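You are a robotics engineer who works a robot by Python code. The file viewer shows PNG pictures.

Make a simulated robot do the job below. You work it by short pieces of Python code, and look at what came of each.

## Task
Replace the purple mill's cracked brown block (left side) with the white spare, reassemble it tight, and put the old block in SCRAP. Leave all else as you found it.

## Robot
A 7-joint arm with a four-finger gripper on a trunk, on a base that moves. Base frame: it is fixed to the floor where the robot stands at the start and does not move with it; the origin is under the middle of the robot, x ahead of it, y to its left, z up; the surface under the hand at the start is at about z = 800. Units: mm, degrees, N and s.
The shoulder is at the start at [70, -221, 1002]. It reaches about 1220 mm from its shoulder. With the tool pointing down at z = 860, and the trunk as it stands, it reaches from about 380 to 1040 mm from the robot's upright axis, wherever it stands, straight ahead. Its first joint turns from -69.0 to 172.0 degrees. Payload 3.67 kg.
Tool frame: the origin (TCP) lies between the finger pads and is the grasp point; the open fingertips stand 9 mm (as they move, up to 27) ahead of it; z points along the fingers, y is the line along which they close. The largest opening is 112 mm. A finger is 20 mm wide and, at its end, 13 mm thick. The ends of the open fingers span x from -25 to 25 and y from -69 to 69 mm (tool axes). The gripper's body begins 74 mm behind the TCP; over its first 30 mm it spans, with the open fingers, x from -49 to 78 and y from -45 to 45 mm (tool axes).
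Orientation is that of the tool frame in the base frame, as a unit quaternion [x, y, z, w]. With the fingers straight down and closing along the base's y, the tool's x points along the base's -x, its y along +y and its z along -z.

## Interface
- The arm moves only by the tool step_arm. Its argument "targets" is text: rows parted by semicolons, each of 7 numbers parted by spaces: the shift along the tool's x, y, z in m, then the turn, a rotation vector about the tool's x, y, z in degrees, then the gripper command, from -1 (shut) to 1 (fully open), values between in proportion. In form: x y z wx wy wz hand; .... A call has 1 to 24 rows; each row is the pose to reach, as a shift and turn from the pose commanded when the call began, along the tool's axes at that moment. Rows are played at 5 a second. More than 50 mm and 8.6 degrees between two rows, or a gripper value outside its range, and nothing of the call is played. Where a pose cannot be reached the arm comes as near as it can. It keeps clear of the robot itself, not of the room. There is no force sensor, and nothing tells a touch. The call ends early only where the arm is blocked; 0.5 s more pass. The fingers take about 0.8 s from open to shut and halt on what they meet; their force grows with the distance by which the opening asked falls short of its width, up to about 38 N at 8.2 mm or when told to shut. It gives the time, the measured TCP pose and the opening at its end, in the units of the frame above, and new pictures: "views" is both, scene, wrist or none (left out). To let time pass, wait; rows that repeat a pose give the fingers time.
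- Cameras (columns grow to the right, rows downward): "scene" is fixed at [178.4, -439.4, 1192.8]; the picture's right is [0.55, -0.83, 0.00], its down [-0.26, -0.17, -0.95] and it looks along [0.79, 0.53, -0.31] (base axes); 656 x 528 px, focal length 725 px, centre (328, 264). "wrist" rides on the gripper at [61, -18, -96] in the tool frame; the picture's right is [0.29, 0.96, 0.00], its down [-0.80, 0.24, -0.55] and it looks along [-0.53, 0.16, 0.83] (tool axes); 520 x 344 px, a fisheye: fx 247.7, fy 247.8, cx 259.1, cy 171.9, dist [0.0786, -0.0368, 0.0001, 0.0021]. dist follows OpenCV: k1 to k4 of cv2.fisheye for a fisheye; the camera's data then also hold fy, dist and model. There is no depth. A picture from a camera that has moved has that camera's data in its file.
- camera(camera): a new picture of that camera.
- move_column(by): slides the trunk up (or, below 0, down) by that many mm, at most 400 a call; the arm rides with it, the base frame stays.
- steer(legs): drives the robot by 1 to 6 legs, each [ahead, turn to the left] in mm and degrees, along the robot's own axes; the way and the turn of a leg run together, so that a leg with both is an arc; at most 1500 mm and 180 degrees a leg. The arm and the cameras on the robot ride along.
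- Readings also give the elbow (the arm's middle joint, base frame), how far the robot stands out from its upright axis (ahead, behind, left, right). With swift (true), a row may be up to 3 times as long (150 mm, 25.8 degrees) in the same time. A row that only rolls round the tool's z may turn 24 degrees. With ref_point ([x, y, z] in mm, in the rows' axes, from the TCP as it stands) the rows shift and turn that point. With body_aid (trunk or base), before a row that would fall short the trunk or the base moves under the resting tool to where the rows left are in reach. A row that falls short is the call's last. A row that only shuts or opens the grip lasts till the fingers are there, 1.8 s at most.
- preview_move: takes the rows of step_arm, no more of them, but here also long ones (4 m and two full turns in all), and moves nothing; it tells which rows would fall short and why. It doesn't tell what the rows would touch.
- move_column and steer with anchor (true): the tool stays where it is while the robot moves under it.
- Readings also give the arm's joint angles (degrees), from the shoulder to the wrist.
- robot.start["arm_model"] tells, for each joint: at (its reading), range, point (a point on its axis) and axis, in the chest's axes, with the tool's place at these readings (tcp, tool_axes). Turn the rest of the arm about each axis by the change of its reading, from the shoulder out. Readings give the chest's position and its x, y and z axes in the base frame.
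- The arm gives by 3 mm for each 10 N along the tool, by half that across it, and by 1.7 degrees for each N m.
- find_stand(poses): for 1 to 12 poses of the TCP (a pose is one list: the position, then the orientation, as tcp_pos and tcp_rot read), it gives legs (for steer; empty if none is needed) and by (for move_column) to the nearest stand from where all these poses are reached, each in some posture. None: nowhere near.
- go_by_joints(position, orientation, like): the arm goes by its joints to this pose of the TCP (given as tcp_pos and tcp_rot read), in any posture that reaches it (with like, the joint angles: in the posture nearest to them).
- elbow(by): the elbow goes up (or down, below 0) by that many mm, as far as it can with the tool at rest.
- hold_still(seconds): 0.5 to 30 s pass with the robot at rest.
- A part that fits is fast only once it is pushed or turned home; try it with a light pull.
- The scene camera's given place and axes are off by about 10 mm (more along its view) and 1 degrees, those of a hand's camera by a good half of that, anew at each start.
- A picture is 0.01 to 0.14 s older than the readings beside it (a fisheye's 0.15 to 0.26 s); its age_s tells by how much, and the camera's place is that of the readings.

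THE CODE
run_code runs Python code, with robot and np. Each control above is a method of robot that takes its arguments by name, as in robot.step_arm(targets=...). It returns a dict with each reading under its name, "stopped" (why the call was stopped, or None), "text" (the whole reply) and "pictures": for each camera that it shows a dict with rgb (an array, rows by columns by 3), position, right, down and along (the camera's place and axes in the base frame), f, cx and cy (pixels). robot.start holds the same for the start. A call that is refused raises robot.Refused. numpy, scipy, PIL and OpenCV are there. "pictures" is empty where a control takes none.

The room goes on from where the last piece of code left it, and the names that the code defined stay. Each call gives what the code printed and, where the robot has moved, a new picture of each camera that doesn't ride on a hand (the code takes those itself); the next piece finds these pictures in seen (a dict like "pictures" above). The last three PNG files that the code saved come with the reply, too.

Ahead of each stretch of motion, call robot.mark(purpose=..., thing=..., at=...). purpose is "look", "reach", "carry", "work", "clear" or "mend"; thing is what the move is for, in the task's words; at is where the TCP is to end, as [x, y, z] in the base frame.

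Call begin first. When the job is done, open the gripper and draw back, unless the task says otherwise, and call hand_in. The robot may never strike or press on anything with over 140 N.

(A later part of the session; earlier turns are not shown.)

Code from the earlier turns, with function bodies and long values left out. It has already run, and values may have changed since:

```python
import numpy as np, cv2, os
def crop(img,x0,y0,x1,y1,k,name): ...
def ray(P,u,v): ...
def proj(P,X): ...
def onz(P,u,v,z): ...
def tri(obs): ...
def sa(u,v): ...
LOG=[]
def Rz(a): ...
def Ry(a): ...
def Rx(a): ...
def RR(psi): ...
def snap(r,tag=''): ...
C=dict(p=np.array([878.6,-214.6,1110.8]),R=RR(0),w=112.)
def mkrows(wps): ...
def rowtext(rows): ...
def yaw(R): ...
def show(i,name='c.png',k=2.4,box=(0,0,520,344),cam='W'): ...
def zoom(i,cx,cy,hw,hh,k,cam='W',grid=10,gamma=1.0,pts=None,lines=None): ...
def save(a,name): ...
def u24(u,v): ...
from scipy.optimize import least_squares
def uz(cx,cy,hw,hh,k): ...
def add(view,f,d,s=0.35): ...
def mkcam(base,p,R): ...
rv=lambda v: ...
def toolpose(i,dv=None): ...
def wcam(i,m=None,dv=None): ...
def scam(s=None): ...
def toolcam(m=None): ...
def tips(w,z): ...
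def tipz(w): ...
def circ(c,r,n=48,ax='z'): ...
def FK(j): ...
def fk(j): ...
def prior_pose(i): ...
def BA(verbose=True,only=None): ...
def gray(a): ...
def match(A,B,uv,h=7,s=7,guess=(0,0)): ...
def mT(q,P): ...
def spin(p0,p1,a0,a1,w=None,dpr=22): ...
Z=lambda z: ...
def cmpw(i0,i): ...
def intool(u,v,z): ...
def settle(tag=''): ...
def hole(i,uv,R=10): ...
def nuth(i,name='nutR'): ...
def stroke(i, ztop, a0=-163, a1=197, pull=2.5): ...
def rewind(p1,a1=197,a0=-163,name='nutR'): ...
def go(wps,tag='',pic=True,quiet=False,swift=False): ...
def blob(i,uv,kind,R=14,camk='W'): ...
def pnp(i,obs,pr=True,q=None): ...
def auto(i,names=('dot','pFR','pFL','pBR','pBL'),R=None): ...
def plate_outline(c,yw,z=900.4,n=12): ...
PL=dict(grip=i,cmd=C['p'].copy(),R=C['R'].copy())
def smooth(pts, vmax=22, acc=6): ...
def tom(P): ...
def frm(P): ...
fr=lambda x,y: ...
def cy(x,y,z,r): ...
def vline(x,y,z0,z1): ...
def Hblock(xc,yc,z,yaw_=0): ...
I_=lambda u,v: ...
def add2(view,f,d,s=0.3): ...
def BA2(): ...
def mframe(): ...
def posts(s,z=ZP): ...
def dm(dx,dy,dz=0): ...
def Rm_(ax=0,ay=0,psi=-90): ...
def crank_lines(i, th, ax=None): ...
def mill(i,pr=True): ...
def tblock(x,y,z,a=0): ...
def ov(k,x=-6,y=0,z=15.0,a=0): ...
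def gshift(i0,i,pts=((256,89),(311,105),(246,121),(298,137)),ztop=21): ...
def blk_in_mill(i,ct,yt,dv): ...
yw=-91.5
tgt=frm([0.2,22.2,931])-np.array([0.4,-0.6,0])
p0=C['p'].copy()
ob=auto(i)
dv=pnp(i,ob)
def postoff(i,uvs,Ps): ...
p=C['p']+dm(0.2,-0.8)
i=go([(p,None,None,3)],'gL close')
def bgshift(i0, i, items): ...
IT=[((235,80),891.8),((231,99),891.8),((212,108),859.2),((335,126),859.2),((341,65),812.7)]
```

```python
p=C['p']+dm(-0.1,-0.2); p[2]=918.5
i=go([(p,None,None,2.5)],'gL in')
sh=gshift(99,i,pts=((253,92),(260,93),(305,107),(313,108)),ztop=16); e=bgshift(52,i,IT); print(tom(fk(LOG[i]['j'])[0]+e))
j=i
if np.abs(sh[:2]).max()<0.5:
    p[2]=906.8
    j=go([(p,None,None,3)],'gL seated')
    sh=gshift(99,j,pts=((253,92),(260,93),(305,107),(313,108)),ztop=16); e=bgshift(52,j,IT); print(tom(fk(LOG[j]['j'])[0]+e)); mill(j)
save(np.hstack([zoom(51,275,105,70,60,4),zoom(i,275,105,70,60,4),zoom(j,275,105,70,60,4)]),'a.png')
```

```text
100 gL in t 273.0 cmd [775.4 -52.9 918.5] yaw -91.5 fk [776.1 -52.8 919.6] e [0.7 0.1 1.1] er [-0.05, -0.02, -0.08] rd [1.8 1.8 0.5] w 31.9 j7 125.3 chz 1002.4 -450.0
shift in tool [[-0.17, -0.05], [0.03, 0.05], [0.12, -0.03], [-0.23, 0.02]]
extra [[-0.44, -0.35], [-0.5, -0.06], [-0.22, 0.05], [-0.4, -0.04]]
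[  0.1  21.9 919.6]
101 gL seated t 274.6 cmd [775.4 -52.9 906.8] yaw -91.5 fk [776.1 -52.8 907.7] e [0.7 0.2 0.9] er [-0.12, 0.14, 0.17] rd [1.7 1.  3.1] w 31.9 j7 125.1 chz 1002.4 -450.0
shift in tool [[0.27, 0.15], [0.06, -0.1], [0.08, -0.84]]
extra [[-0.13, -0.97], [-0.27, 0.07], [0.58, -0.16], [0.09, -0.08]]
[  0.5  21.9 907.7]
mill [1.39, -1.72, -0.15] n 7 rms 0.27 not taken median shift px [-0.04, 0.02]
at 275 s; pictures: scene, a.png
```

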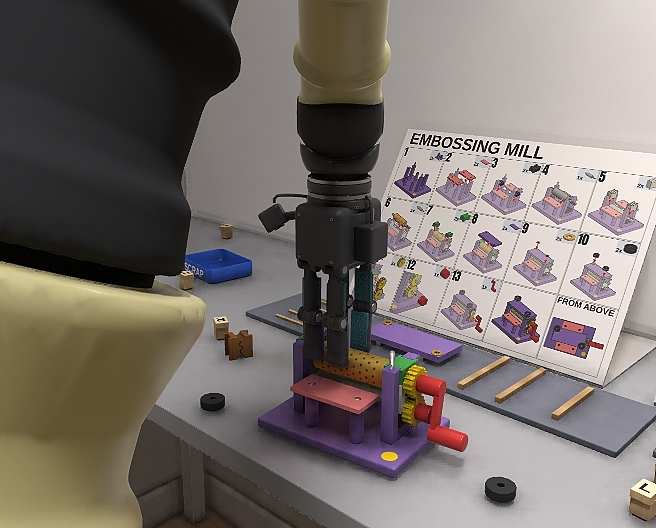

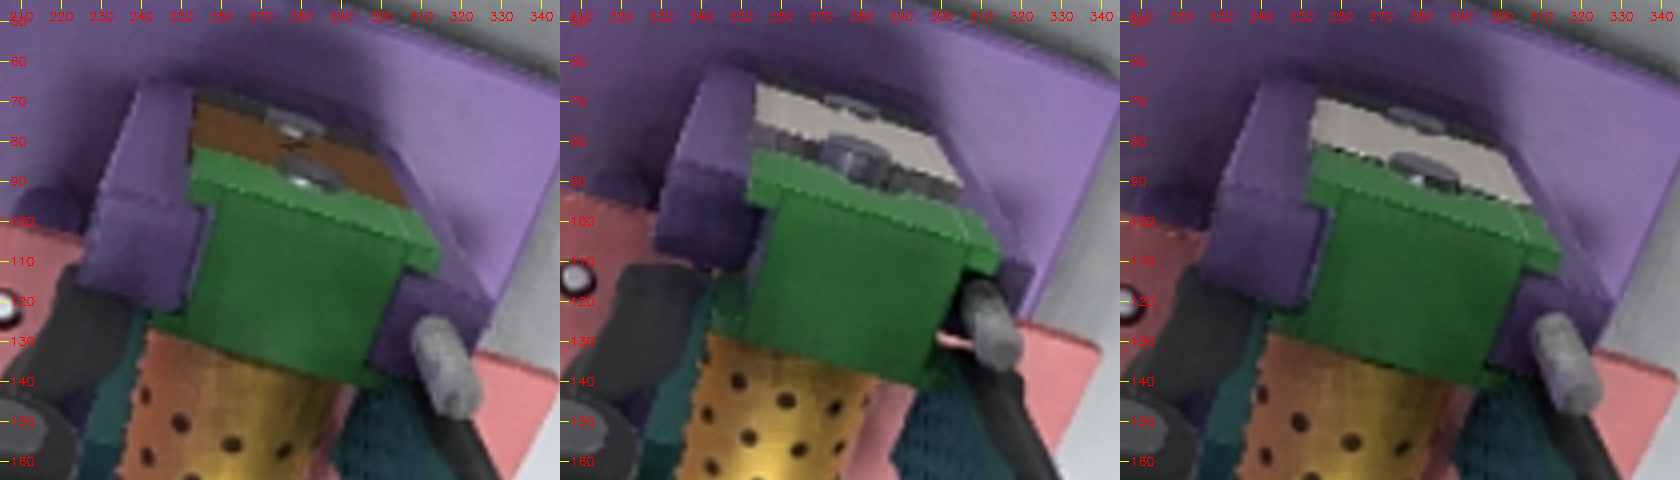

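```python
robot.mark(purpose='clear',thing='left green block',at=(C['p']+Z(45)).tolist())
j=go([(None,None,34,5),(None,None,42,5)],'gL free',pic=False)
tgt=PL['rest_cmd']+np.array([0,0,0]); p0=C['p'].copy()
robot.mark(purpose='reach',thing='top plate',at=tgt.tolist())
w=smooth([(p0+Z(50),-91.5),(np.array([900,-40,950]),-96),(np.r_[tgt[:2],905],-99.5),(tgt,-99.5)],vmax=34,acc=8)
n=len(w); w=[(a,b,(42 if k<3 else min(66,42+8*(k-2))),d,e) for k,(a,b,c,d,e) in enumerate(w)]
print([(x[0].round().tolist(),x[2]) for x in w])
i=go(w,'plate pre'); mill(i)
print(fk(LOG[48]['j'])[0])
save(cv2.resize(np.hstack([LOG[48]['W']['rgb'],LOG[i]['W']['rgb']]),None,fx=1.8,fy=1.8,interpolation=cv2.INTER_CUBIC),'a.png')
save(cv2.resize(np.hstack([LOG[44]['W']['rgb'],LOG[45]['W']['rgb']]),None,fx=1.8,fy=1.8,interpolation=cv2.INTER_CUBIC),'b.png')
```

```text
None gL free t 275.4 cmd [775.4 -52.9 906.8] yaw -91.5 fk [776.2 -53.  908. ] e [ 0.8 -0.   1.2] er [-0.03, 0.14, 0.23] rd [2.9 1.2 1.5] w 42.6 j7 125.0 chz 1002.4 -450.0
[([775.0, -53.0, 914.0], 42), ([775.0, -53.0, 929.0], 42), ([777.0, -53.0, 950.0], 42), ([804.0, -50.0, 955.0], 50), ([835.0, -47.0, 954.0], 58), ([866.0, -44.0, 952.0], 66), ([896.0, -40.0, 949.0], 66), ([925.0, -38.0, 937.0], 66), ([952.0, -36.0, 923.0], 66), ([979.0, -34.0, 908.0], 66), ([987.0, -33.0, 881.0], 66), ([987.0, -33.0, 859.0], 66), ([987.0, -33.0, 845.0], 66), ([987.0, -33.0, 838.0], 66)]
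102 plate pre t 279.2 cmd [987.3 -33.1 837.5] yaw -99.5 fk [988.1 -33.6 837.5] e [ 0.9 -0.4 -0. ] er [0.26, -0.03, 0.08] rd [1.1 0.5 0.4] w 65.9 j7 125.3 chz 1002.6 -450.0
mill [1.53, -1.81, -0.24] n 6 rms 0.25 not taken median shift px [-0.03, -0.03]
[987.3 -32.8 836.9]
at 279 s; pictures: scene, a.png, b.png
```

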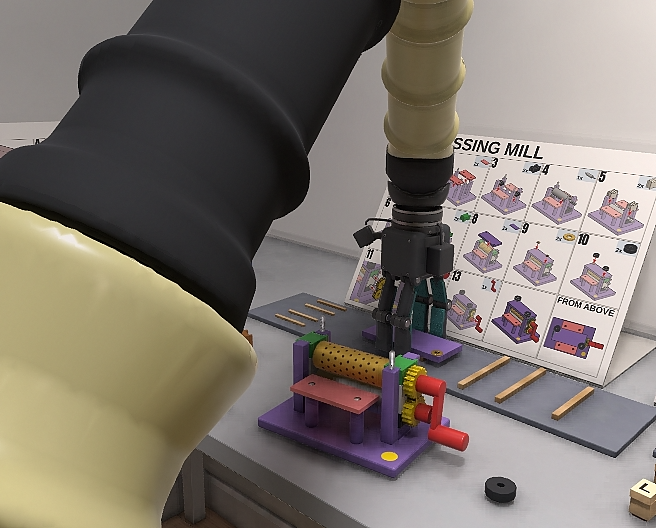

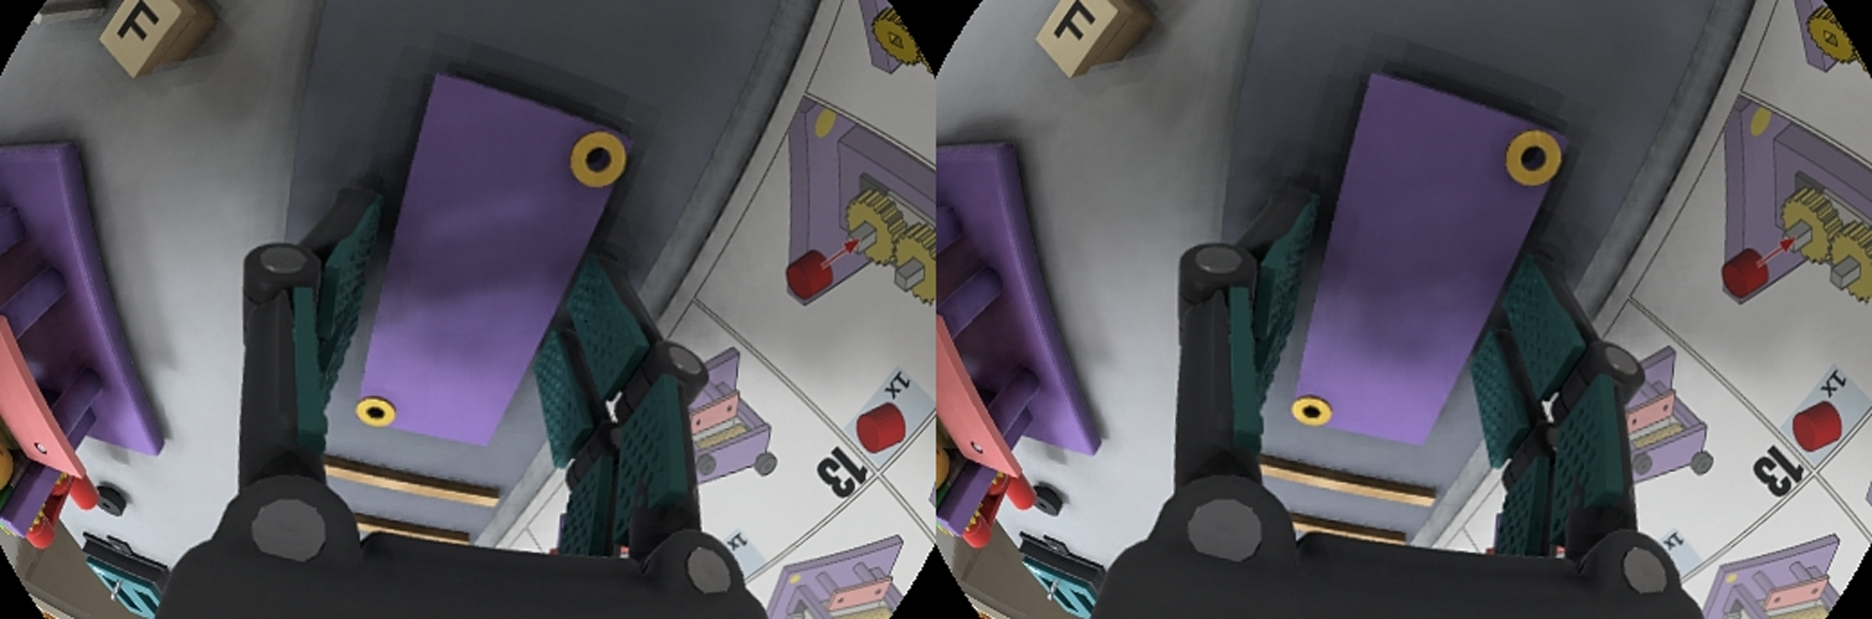

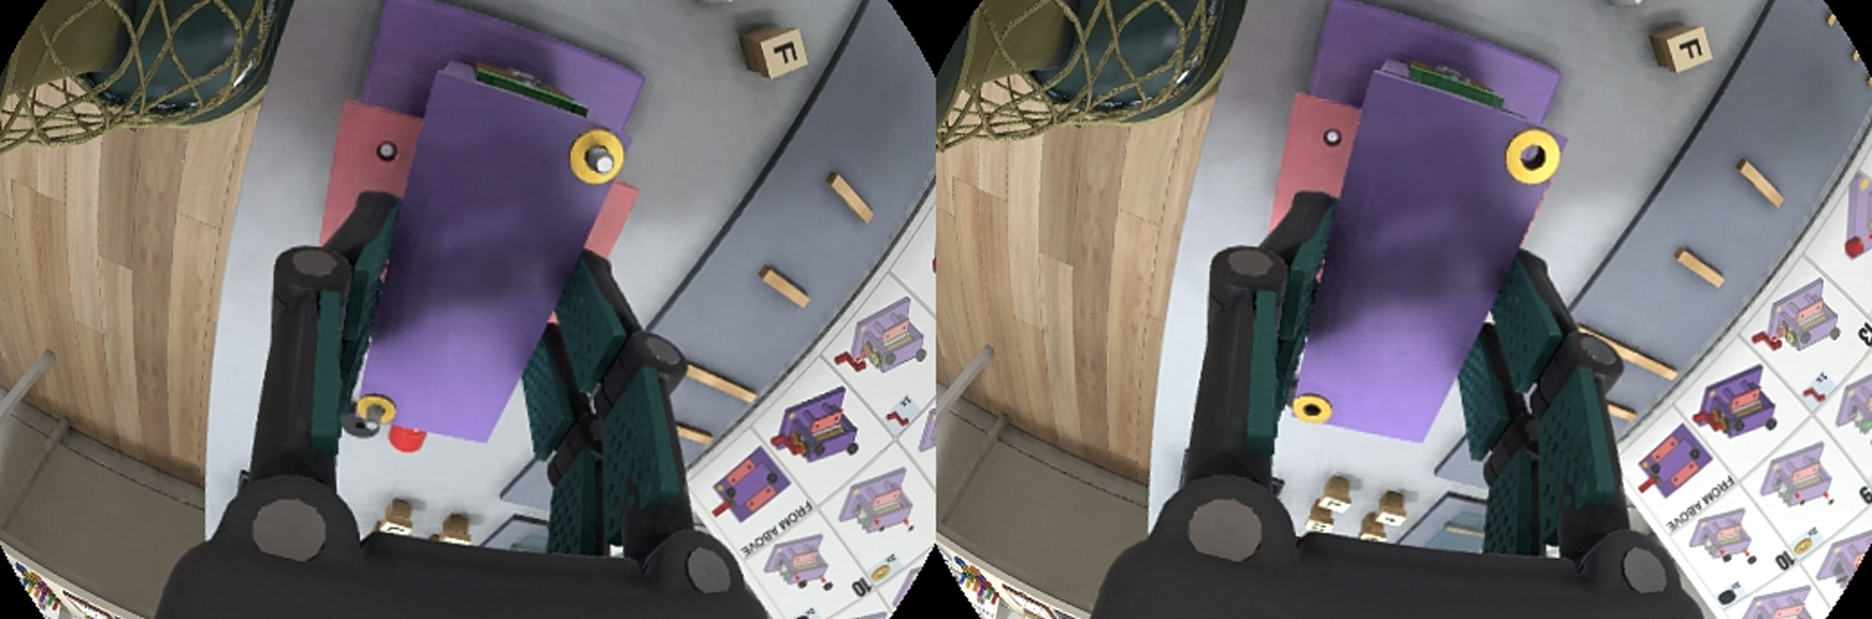

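```python
PP=((243,41),(332,88),(209,228),(271,246),(350,76))
sh=gshift(47,102,pts=PP,ztop=17)
print(LOG[47]['tag'],LOG[47]['g'])
p=C['p']+C['R']@np.array([sh[0],sh[1],0])+Z(-0.3)
i=go([(p,None,60,5),(None,None,56,5),(None,None,53,5),(None,None,48,5),(None,None,40,5),(None,None,40,5)],'plate regrip')
print(gshift(47,i,pts=PP,ztop=17))
save(np.vstack([np.hstack([zoom(k,331,86,25,22,12) for k in (45,47,i)]),np.hstack([zoom(k,208,227,25,22,12) for k in (45,47,i)])]),'a.png')
```

```text
shift in tool [[-0.23, -0.13], [-0.31, 0.26], [-1.15, 0.06], [-1.17, 0.38], [-0.18, 0.25]]
plate touch 53.8
103 plate regrip t 281.2 cmd [987.5 -33.5 837.2] yaw -99.5 fk [987.8 -34.6 836.7] e [ 0.4 -1.1 -0.5] er [0.21, -0.03, 0.13] rd [-0.8 -0.6  0.8] w 53.8 j7 125.2 chz 1002.6 -450.0
shift in tool [[0.08, 0.02], [-0.04, 0.6], [-1.29, 0.03], [-1.6, 0.72], [-0.02, 0.41]]
[-0.   0.4  0. ]
at 281 s; pictures: scene, a.png
```

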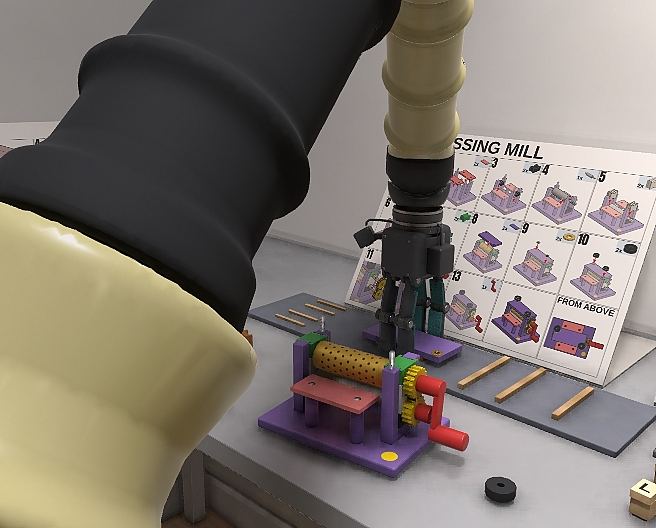

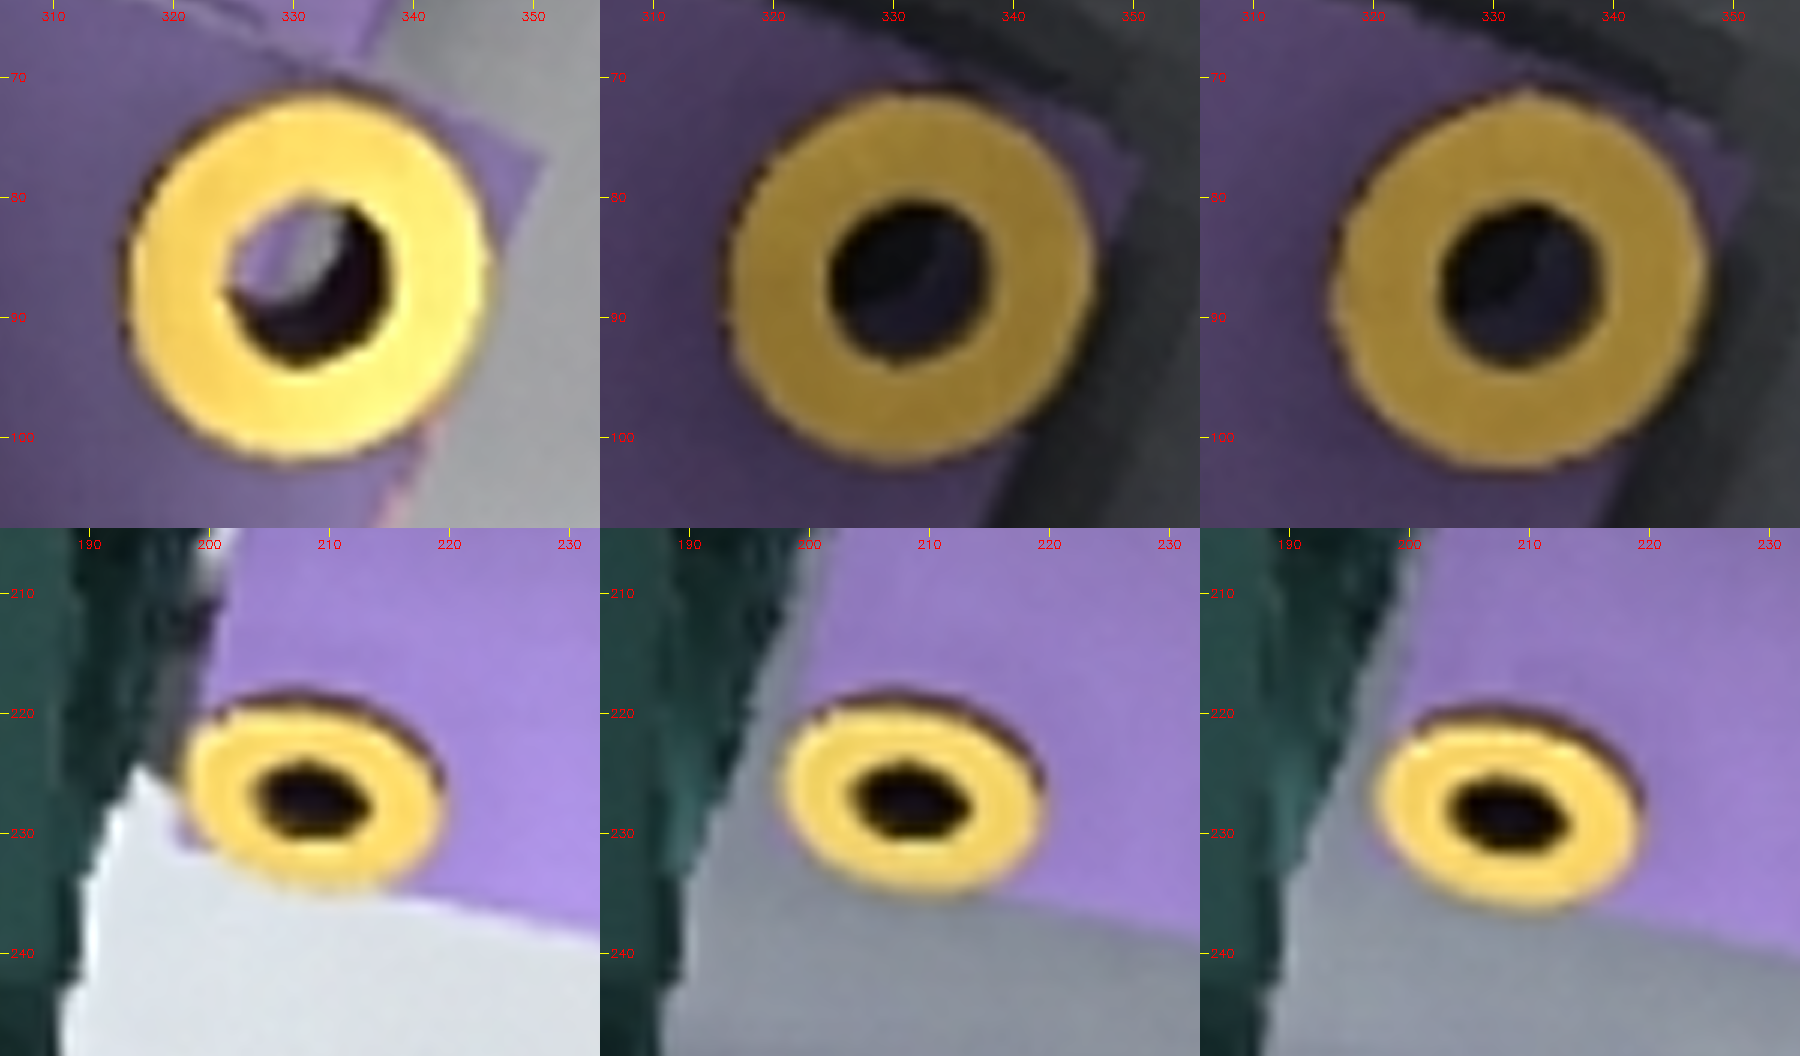

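```python
for k in (44,45): print(k,LOG[k]['cp'],fk(LOG[k]['j'])[0],yaw(fk(LOG[k]['j'])[1]))
tgt=np.array([774.5,-75,942.5]); p0=C['p'].copy()
robot.mark(purpose='carry',thing='top plate',at=[774.5,-75,916.5])
i=go(smooth([(p0+Z(50),-99.5),(np.array([885,-53,950]),-95),(np.array([774.5,-75,954]),-91.4),(tgt,-91.4)],vmax=21,acc=5),'plate over'); mill(i)
print(gshift(103,i,pts=((332,88),(209,229)),ztop=16))
save(cv2.resize(np.hstack([LOG[45]['W']['rgb'],LOG[i]['W']['rgb']]),None,fx=1.8,fy=1.8,interpolation=cv2.INTER_CUBIC),'b.png')
save(np.vstack([np.hstack([zoom(k,331,86,25,22,12) for k in (45,103,i)]),np.hstack([zoom(k,208,227,25,22,12) for k in (45,103,i)])]),'a.png')
```

```text
44 [774.5 -75.  917.5] [775.9 -76.2 917. ] -91.45035428138307
45 [774.5 -75.  943.5] [775.9 -74.9 943.2] -91.45408261001319
104 plate over t 285.5 cmd [774.5 -75.  942.5] yaw -91.4 fk [775.5 -74.9 942.3] e [ 1.   0.1 -0.2] er [0.2, -0.15, 0.16] rd [1.3 1.3 0.8] w 53.8 j7 123.5 chz 1002.7 -450.0
mill [1.38, -1.66, -0.17] n 8 rms 0.31 not taken median shift px [-0.18, 0.0]
shift in tool [[0.07, 0.05]]
[0.1 0.  0. ]
at 286 s; pictures: scene, b.png, a.png
```

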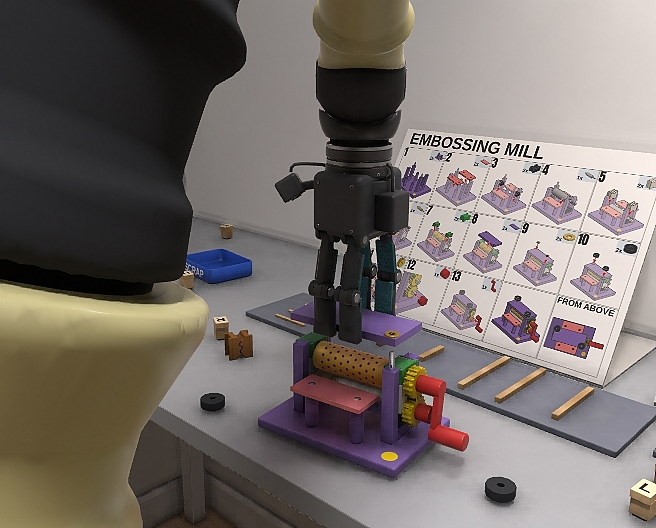

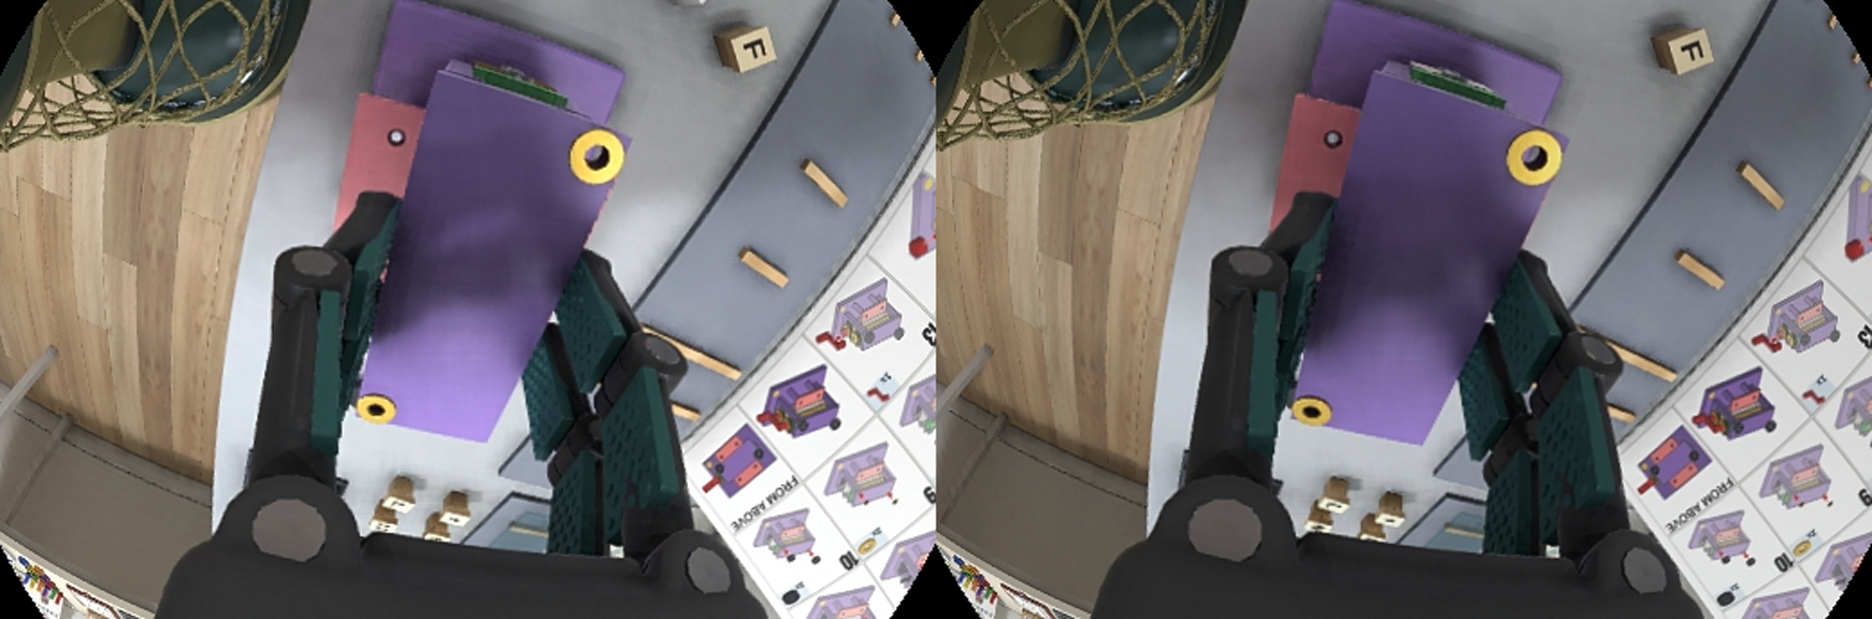

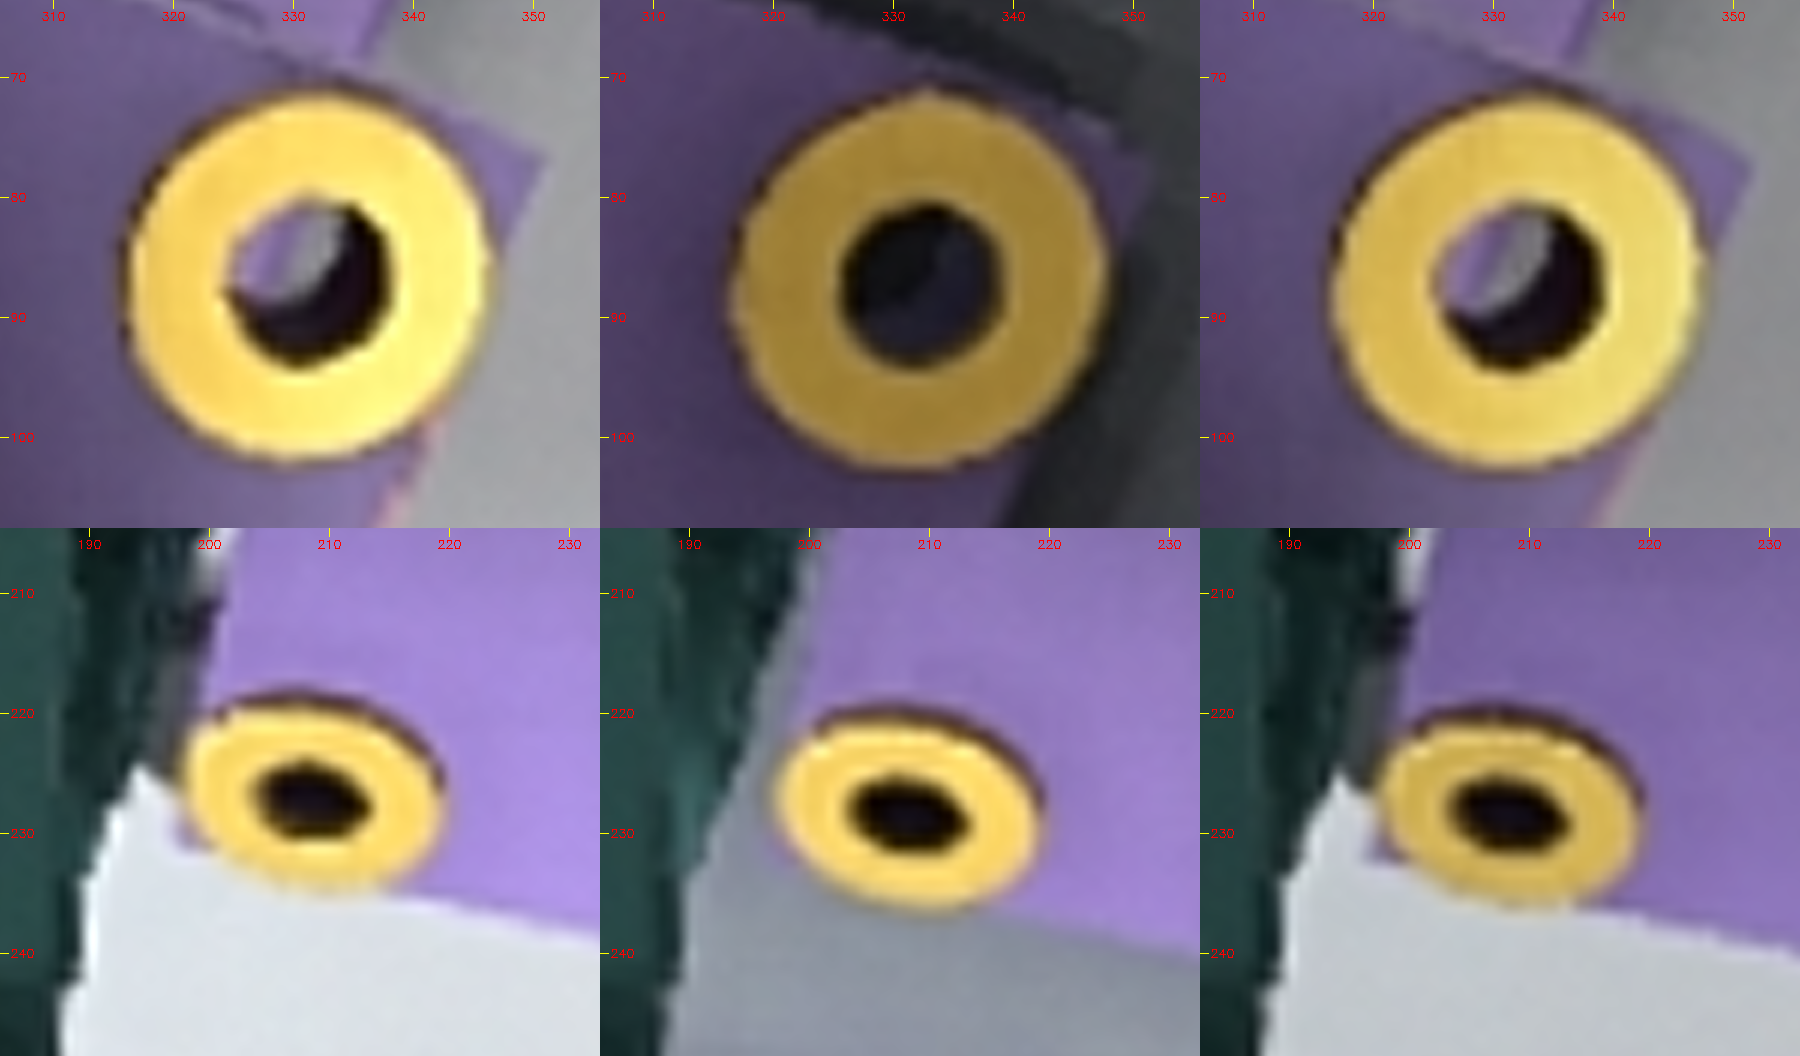

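```python
def ring(i,uv,R):
    a=LOG[i]['W']['rgb'].astype(np.float32); u,v=int(round(uv[0])),int(round(uv[1])); a=a[v-R:v+R+1,u-R:u+R+1]
    s=(a[...,0]+a[...,1])/2-a[...,2]; k=8
    S=cv2.resize(s,None,fx=k,fy=k,interpolation=cv2.INTER_CUBIC); hi=np.percentile(S,90); m=(S>hi*0.45)
    h=cv2.convexHull(np.argwhere(m)[:,::-1].astype(np.int32)); M=cv2.moments(h)
    return np.array([u-R+(M['m10']/M['m00']+0.5)/k-0.5,v-R+(M['m01']/M['m00']+0.5)/k-0.5])
def washers(i,D=None):
    a=ring(i,(331,86),19); b=ring(i,(208,227),14)
    if D is None: z=15.7
    else: z=least_squares(lambda z:np.linalg.norm(intool(*a,z[0])-intool(*b,z[0]))-D,[15.]).x[0]
    return intool(*a,z),intool(*b,z)
A,B=washers(44); D=np.linalg.norm(A-B); print(A,B,D)
for k in (44,45,47,103,104): print(k,[x.round(2).tolist() for x in washers(k,D)])
IT2=[((358,43),812.7),((192,56),859.2),((215,84),859.2),((215,2),812.7)]
IT2=[((356,44),812.7),((193,57),859.2),((215,84),859.2)]
def holes_mill(k):
    e=bgshift(44,k,IT2) if k!=44 else np.zeros(3); p,R=fk(LOG[k]['j'])
    return [tom(p+e+R@x) for x in washers(k,D)]
for k in (44,45,104): print(k,[x.round(2).tolist() for x in holes_mill(k)])
save(np.hstack([zoom(k,275,60,110,60,4) for k in (44,104)]),'a.png')
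save(np.hstack([zoom(k,385,350,80,50,5,cam='S') for k in (45,104)]),'b.png')
```

```text
[55.8 19.1 15.7] [-56.8 -17.9  15.7] 118.59520503430986
44 [[55.83, 19.11, 15.7], [-56.83, -17.94, 15.7]]
45 [[55.65, 19.57, 17.11], [-56.18, -19.9, 17.11]]
47 [[55.67, 19.59, 17.05], [-56.16, -19.9, 17.05]]
103 [[55.81, 19.65, 15.79], [-56.0, -19.87, 15.79]]
104 [[55.77, 19.61, 15.82], [-56.05, -19.89, 15.82]]
44 [[20.08, 54.37, 901.49], [-17.05, -58.27, 901.03]]
extra [[-0.34, -0.77], [0.32, -0.52], [-0.05, -0.88]]
45 [[20.53, 54.83, 926.35], [-19.03, -56.97, 925.76]]
extra [[-0.18, -0.42], [0.35, -0.47], [0.13, -0.15]]
104 [[20.11, 55.32, 926.76], [-19.06, -56.62, 926.27]]
at 286 s; pictures: a.png, b.png
```

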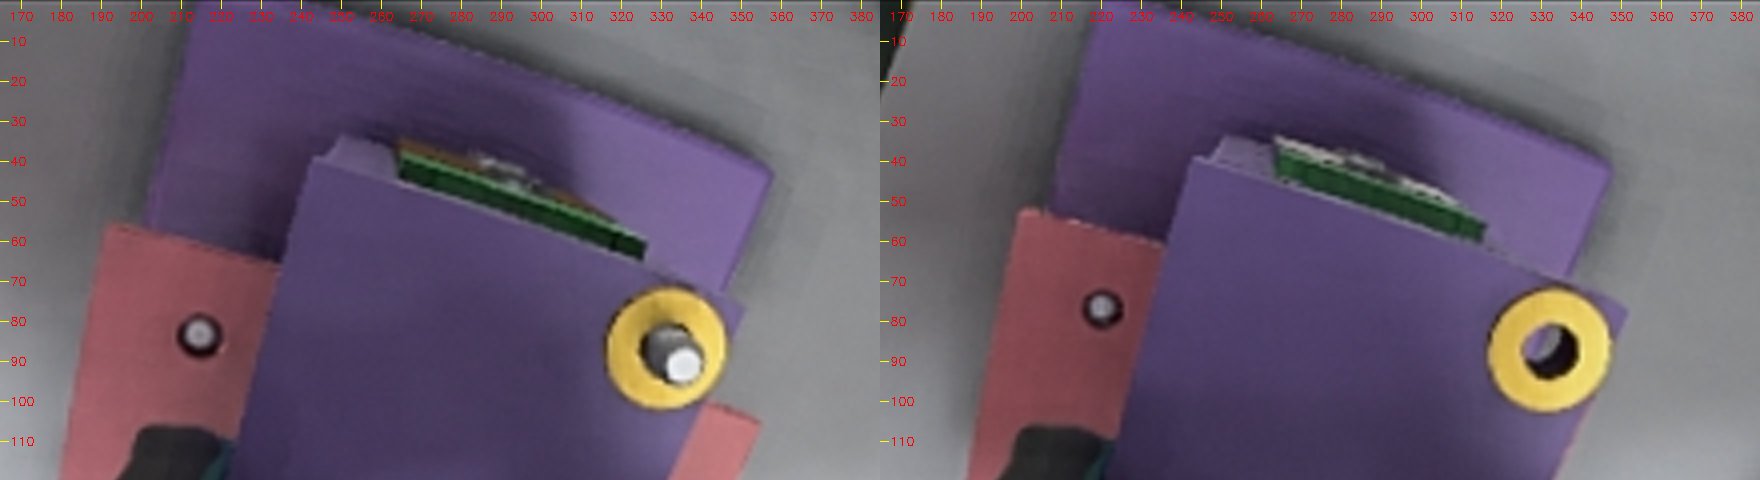

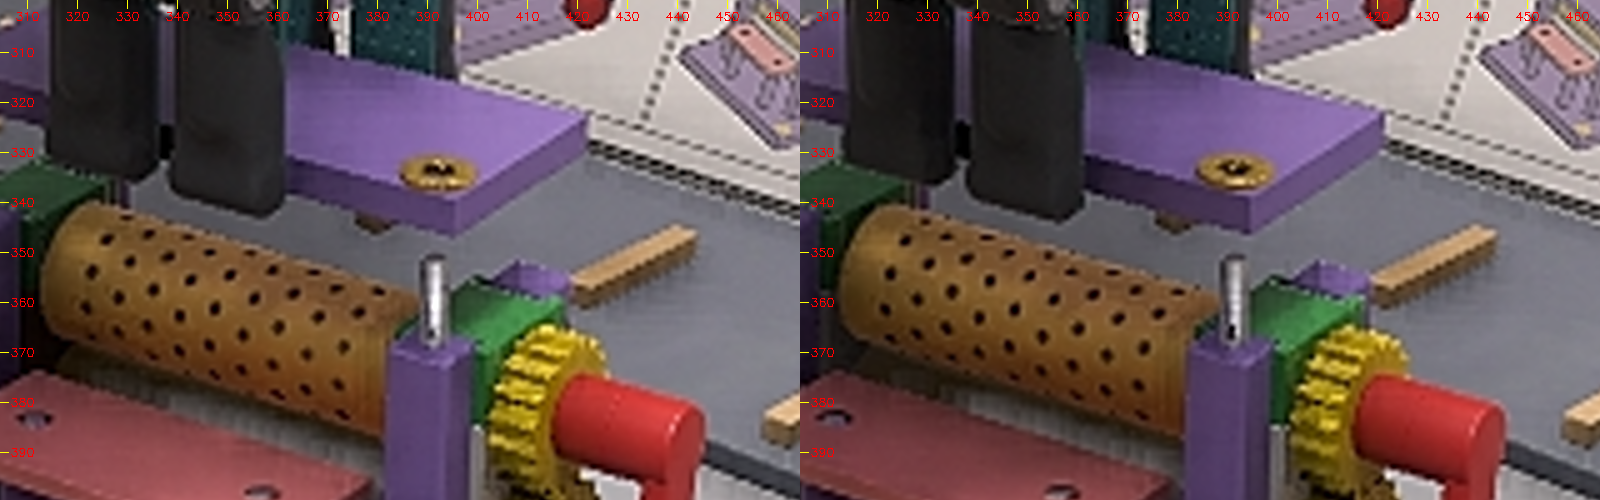

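```python
def bright(i,uv,R,cam='W',thr=0.6):
    g=LOG[i][cam]['rgb'].astype(np.float32)[...,2]; u,v=int(round(uv[0])),int(round(uv[1])); a=cv2.resize(g[v-R:v+R+1,u-R:u+R+1],None,fx=8,fy=8,interpolation=cv2.INTER_CUBIC)
    m=a>a.min()+thr*(a.max()-a.min()); y,x=np.nonzero(m); return np.array([u-R+(x.mean()+.5)/8-.5,v-R+(y.mean()+.5)/8-.5])
t=bright(44,(335.5,91),6,thr=0.75); print(t, intool(*t,917-910.5), intool(*ring(44,(331,86),19),15.7))
for k in (43,44): print(k,LOG[k]['tag'],fk(LOG[k]['j'])[0])
t=bright(43,(335.5,91),9,thr=0.8); print(t)
save(np.hstack([zoom(k,331,86,25,22,12) for k in (43,44)]+[zoom(44,208,227,25,22,12)]),'a.png')
Sc=scam(); st=frm([[-19,-54.7,z] for z in (892,910.5,926.3)]); print(proj(Sc,st))
save(np.hstack([zoom(k,391,350,20,25,14,cam='S',lines=[proj(Sc,st)]) for k in (44,45,104)]),'b.png')
```

```text
[335.4  90.9] [56.2 18.4  6.5] [55.8 19.1 15.7]
43 plate pre [775.6 -75.1 916.9]
44 plate grip [775.9 -76.2 917. ]
[335.8  92.2]
[[391.3 368.2]
 [391.9 350.8]
 [392.5 335.6]]
at 286 s; pictures: a.png, b.png
```

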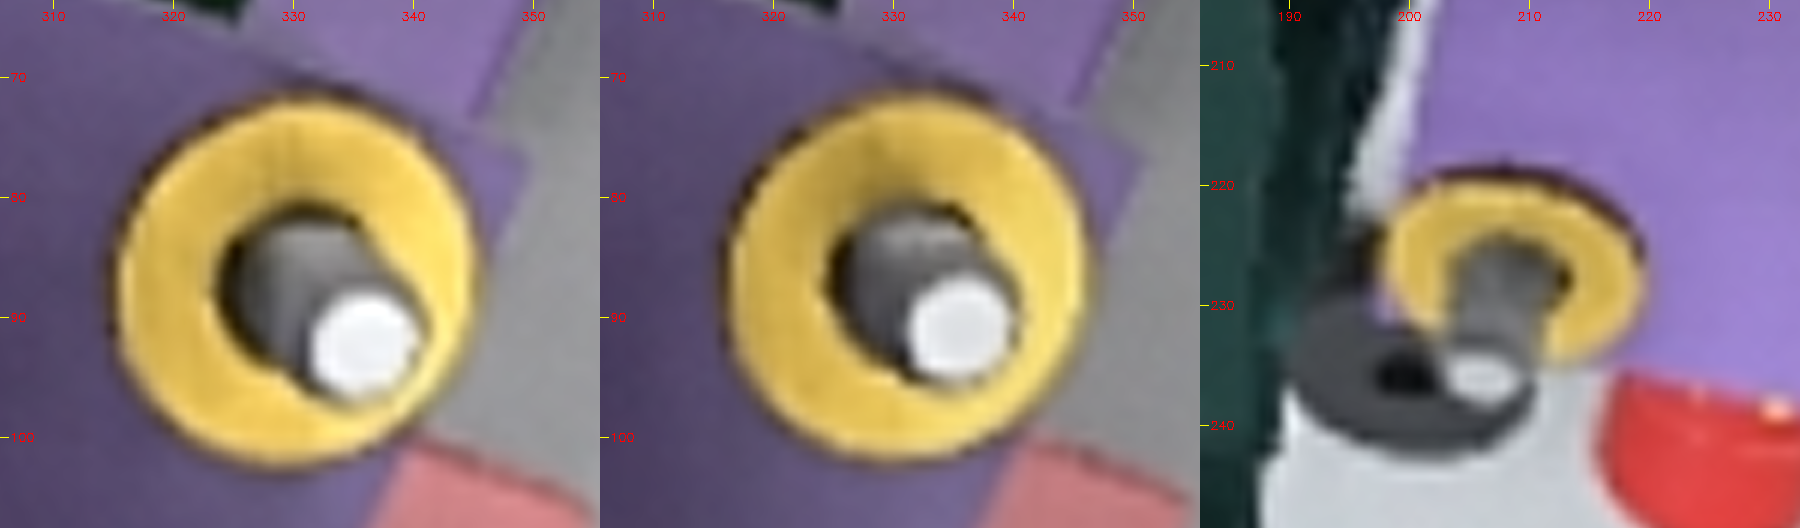

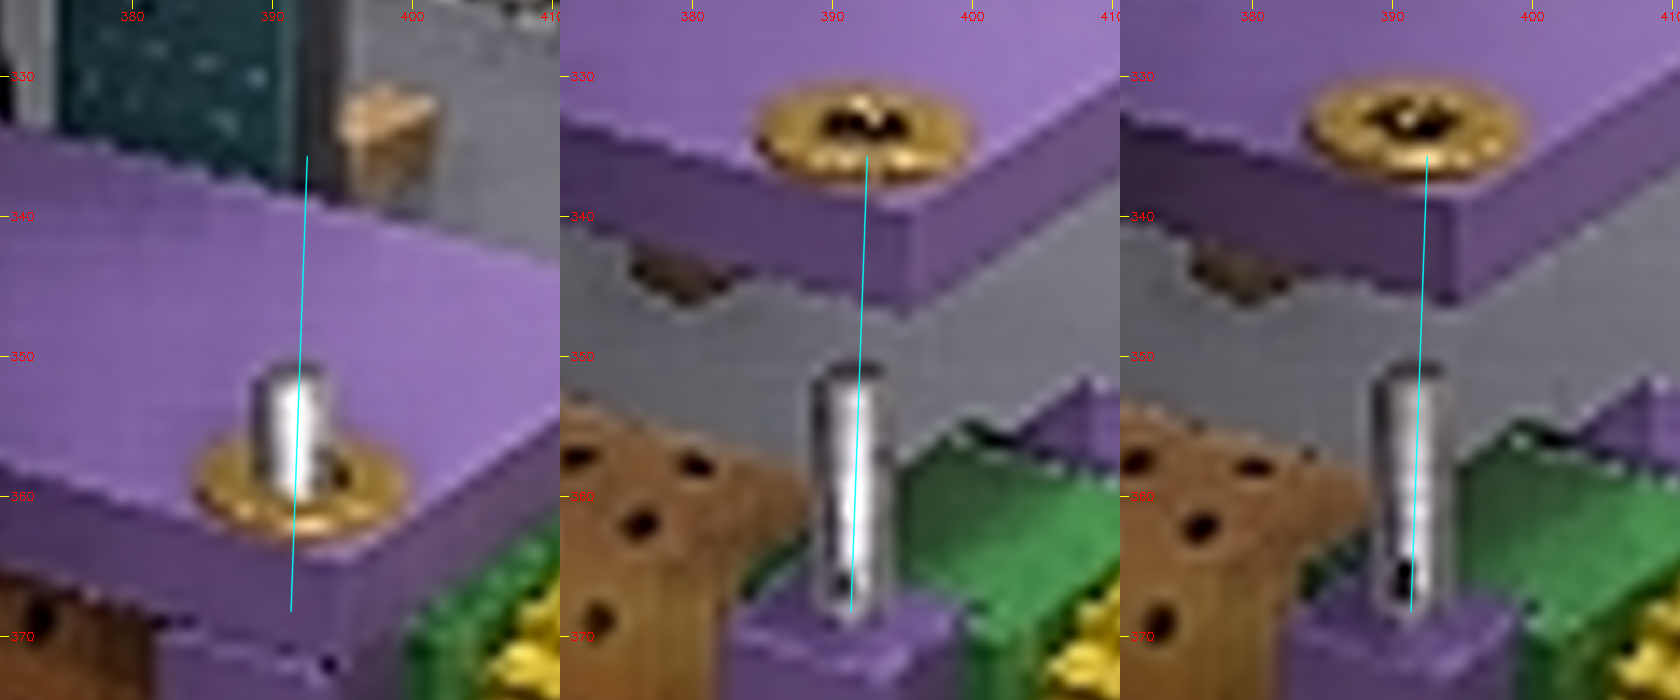

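```python
p=C['p']+dm(0.2,-0.8); p[2]=937
i=go([(p,None,None,3)],'plate close')
print([x.round(2).tolist() for x in holes_mill(i)])
st=frm([[-19,-54.7,z] for z in (892,910.5,923)])
save(np.hstack([zoom(i,391,350,20,22,12,cam='S',lines=[proj(Sc,st)]),zoom(i,331,86,25,22,12),zoom(i,208,227,25,22,12)]),'b.png')
```

```text
105 plate close t 286.7 cmd [774.7 -75.8 937. ] yaw -91.4 fk [776.  -75.4 937.2] e [1.4 0.4 0.2] er [0.18, -0.06, 0.16] rd [2.1 0.8 0.4] w 53.8 j7 123.4 chz 1002.7 -450.0
extra [[0.74, -0.06], [0.53, -0.15], [0.3, -0.23]]
[[21.07, 55.1, 921.53], [-18.15, -56.82, 921.14]]
at 287 s; pictures: scene, b.png
```

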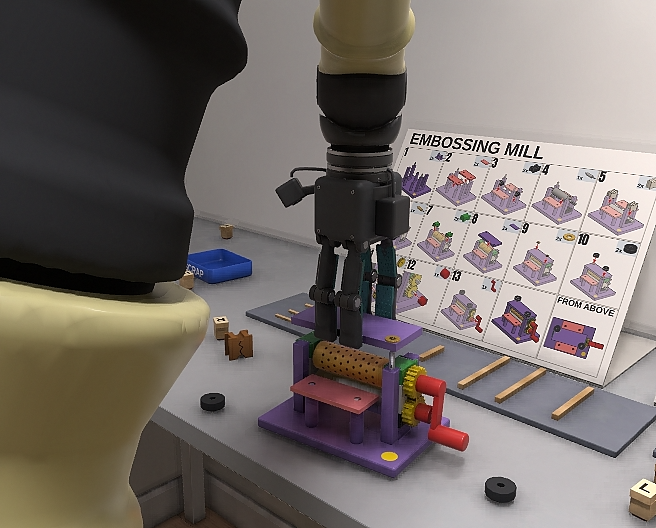

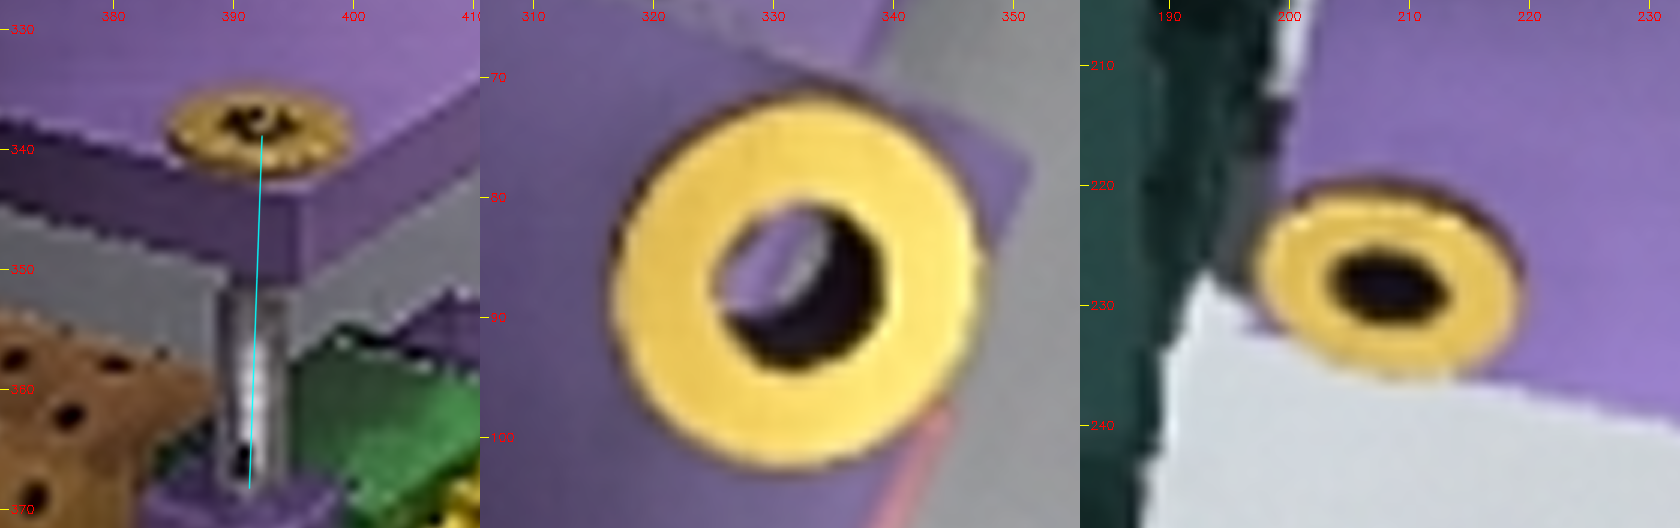

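```python
p=C['p']+dm(-0.5,-0.4)
i=go([(p-Z(1.2),None,None,2),(p-Z(6.5),None,None,1.5)],'plate start')
print([x.round(2).tolist() for x in washers(i,D)],[x.round(2).tolist() for x in holes_mill(i)]); mill(i)
st=frm([[-19,-54.7,z] for z in (892,910.5,917)])
save(np.hstack([zoom(i,391,350,20,22,12,cam='S',lines=[proj(Sc,st)]),zoom(i,331,86,25,22,12),zoom(i,208,227,25,22,12)]),'b.png')
```

```text
106 plate start t 288.4 cmd [774.2 -76.2 930.5] yaw -91.4 fk [774.4 -76.  930.6] e [0.2 0.2 0.1] er [0.18, -0.08, 0.23] rd [ 0.5  1.9 -0.8] w 53.8 j7 123.4 chz 1002.7 -450.0
extra [[0.78, -0.51], [0.99, -0.53], [0.72, -0.32]]
[[55.77, 19.62, 15.8], [-56.04, -19.91, 15.8]] [[19.57, 54.09, 914.97], [-19.5, -57.89, 914.57]]
mill [1.56, -1.72, -0.27] n 9 rms 0.77 not taken median shift px [-0.13, -0.04]
at 288 s; pictures: scene, b.png
```

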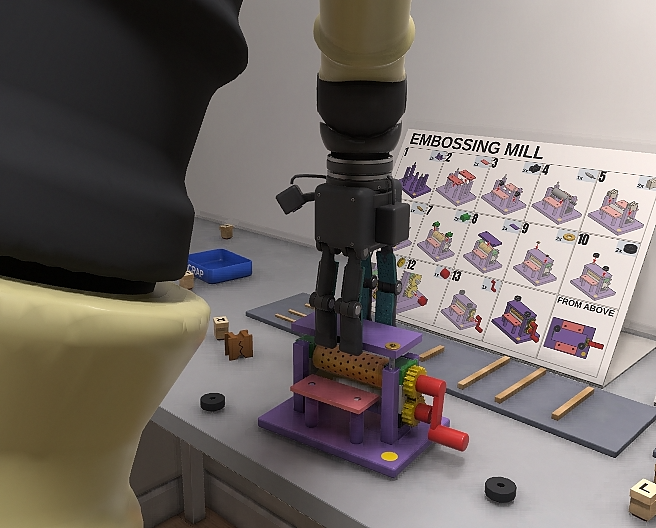

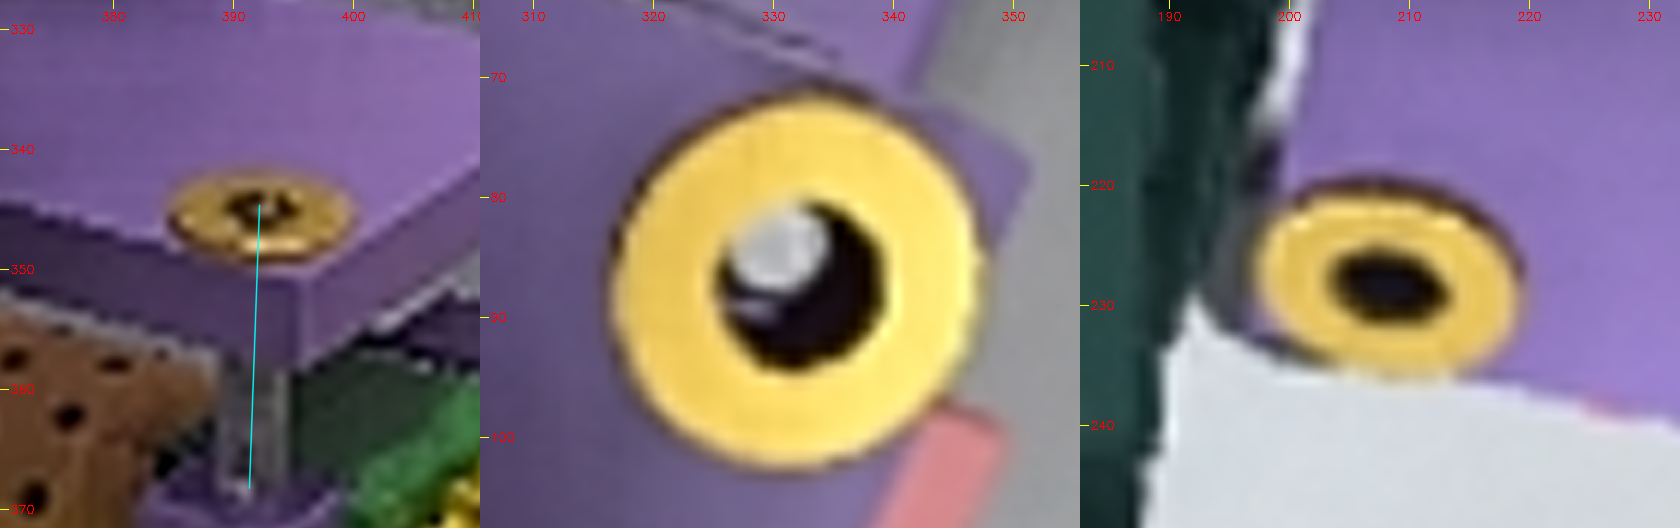

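```python
t=bright(106,(330,84),5,thr=0.7); print(t,intool(*t,930.6-910.5),washers(106,D)[0])
p=C['p']+dm(0.2,0.4)
i=go([(p-Z(2),None,None,2),(p-Z(8.5),None,None,1.7)],'plate thru')
print([x.round(2).tolist() for x in washers(i,D)],[x.round(2).tolist() for x in holes_mill(i)]); mill(i)
save(np.hstack([zoom(i,391,350,20,22,12,cam='S'),zoom(i,331,86,25,22,12),zoom(i,208,227,25,22,12)]),'b.png')
```

```text
[330.4  84.1] [56.2 19.7 20.1] [55.8 19.6 15.8]
107 plate thru t 290.4 cmd [774.4 -75.8 922. ] yaw -91.4 fk [775.6 -76.2 921.5] e [ 1.2 -0.4 -0.5] er [0.16, -0.13, 0.21] rd [ 1.1 -0.9 -0.4] w 53.8 j7 123.4 chz 1002.7 -450.0
extra [[0.41, -0.64], [-0.06, -0.7], [-0.18, -0.5]]
[[55.93, 19.25, 14.82], [-56.59, -18.21, 14.82]] [[19.62, 53.94, 906.85], [-17.41, -58.73, 906.44]]
mill [1.57, -1.71, -0.26] n 9 rms 0.38 not taken median shift px [-0.13, -0.07]
at 290 s; pictures: scene, b.png
```

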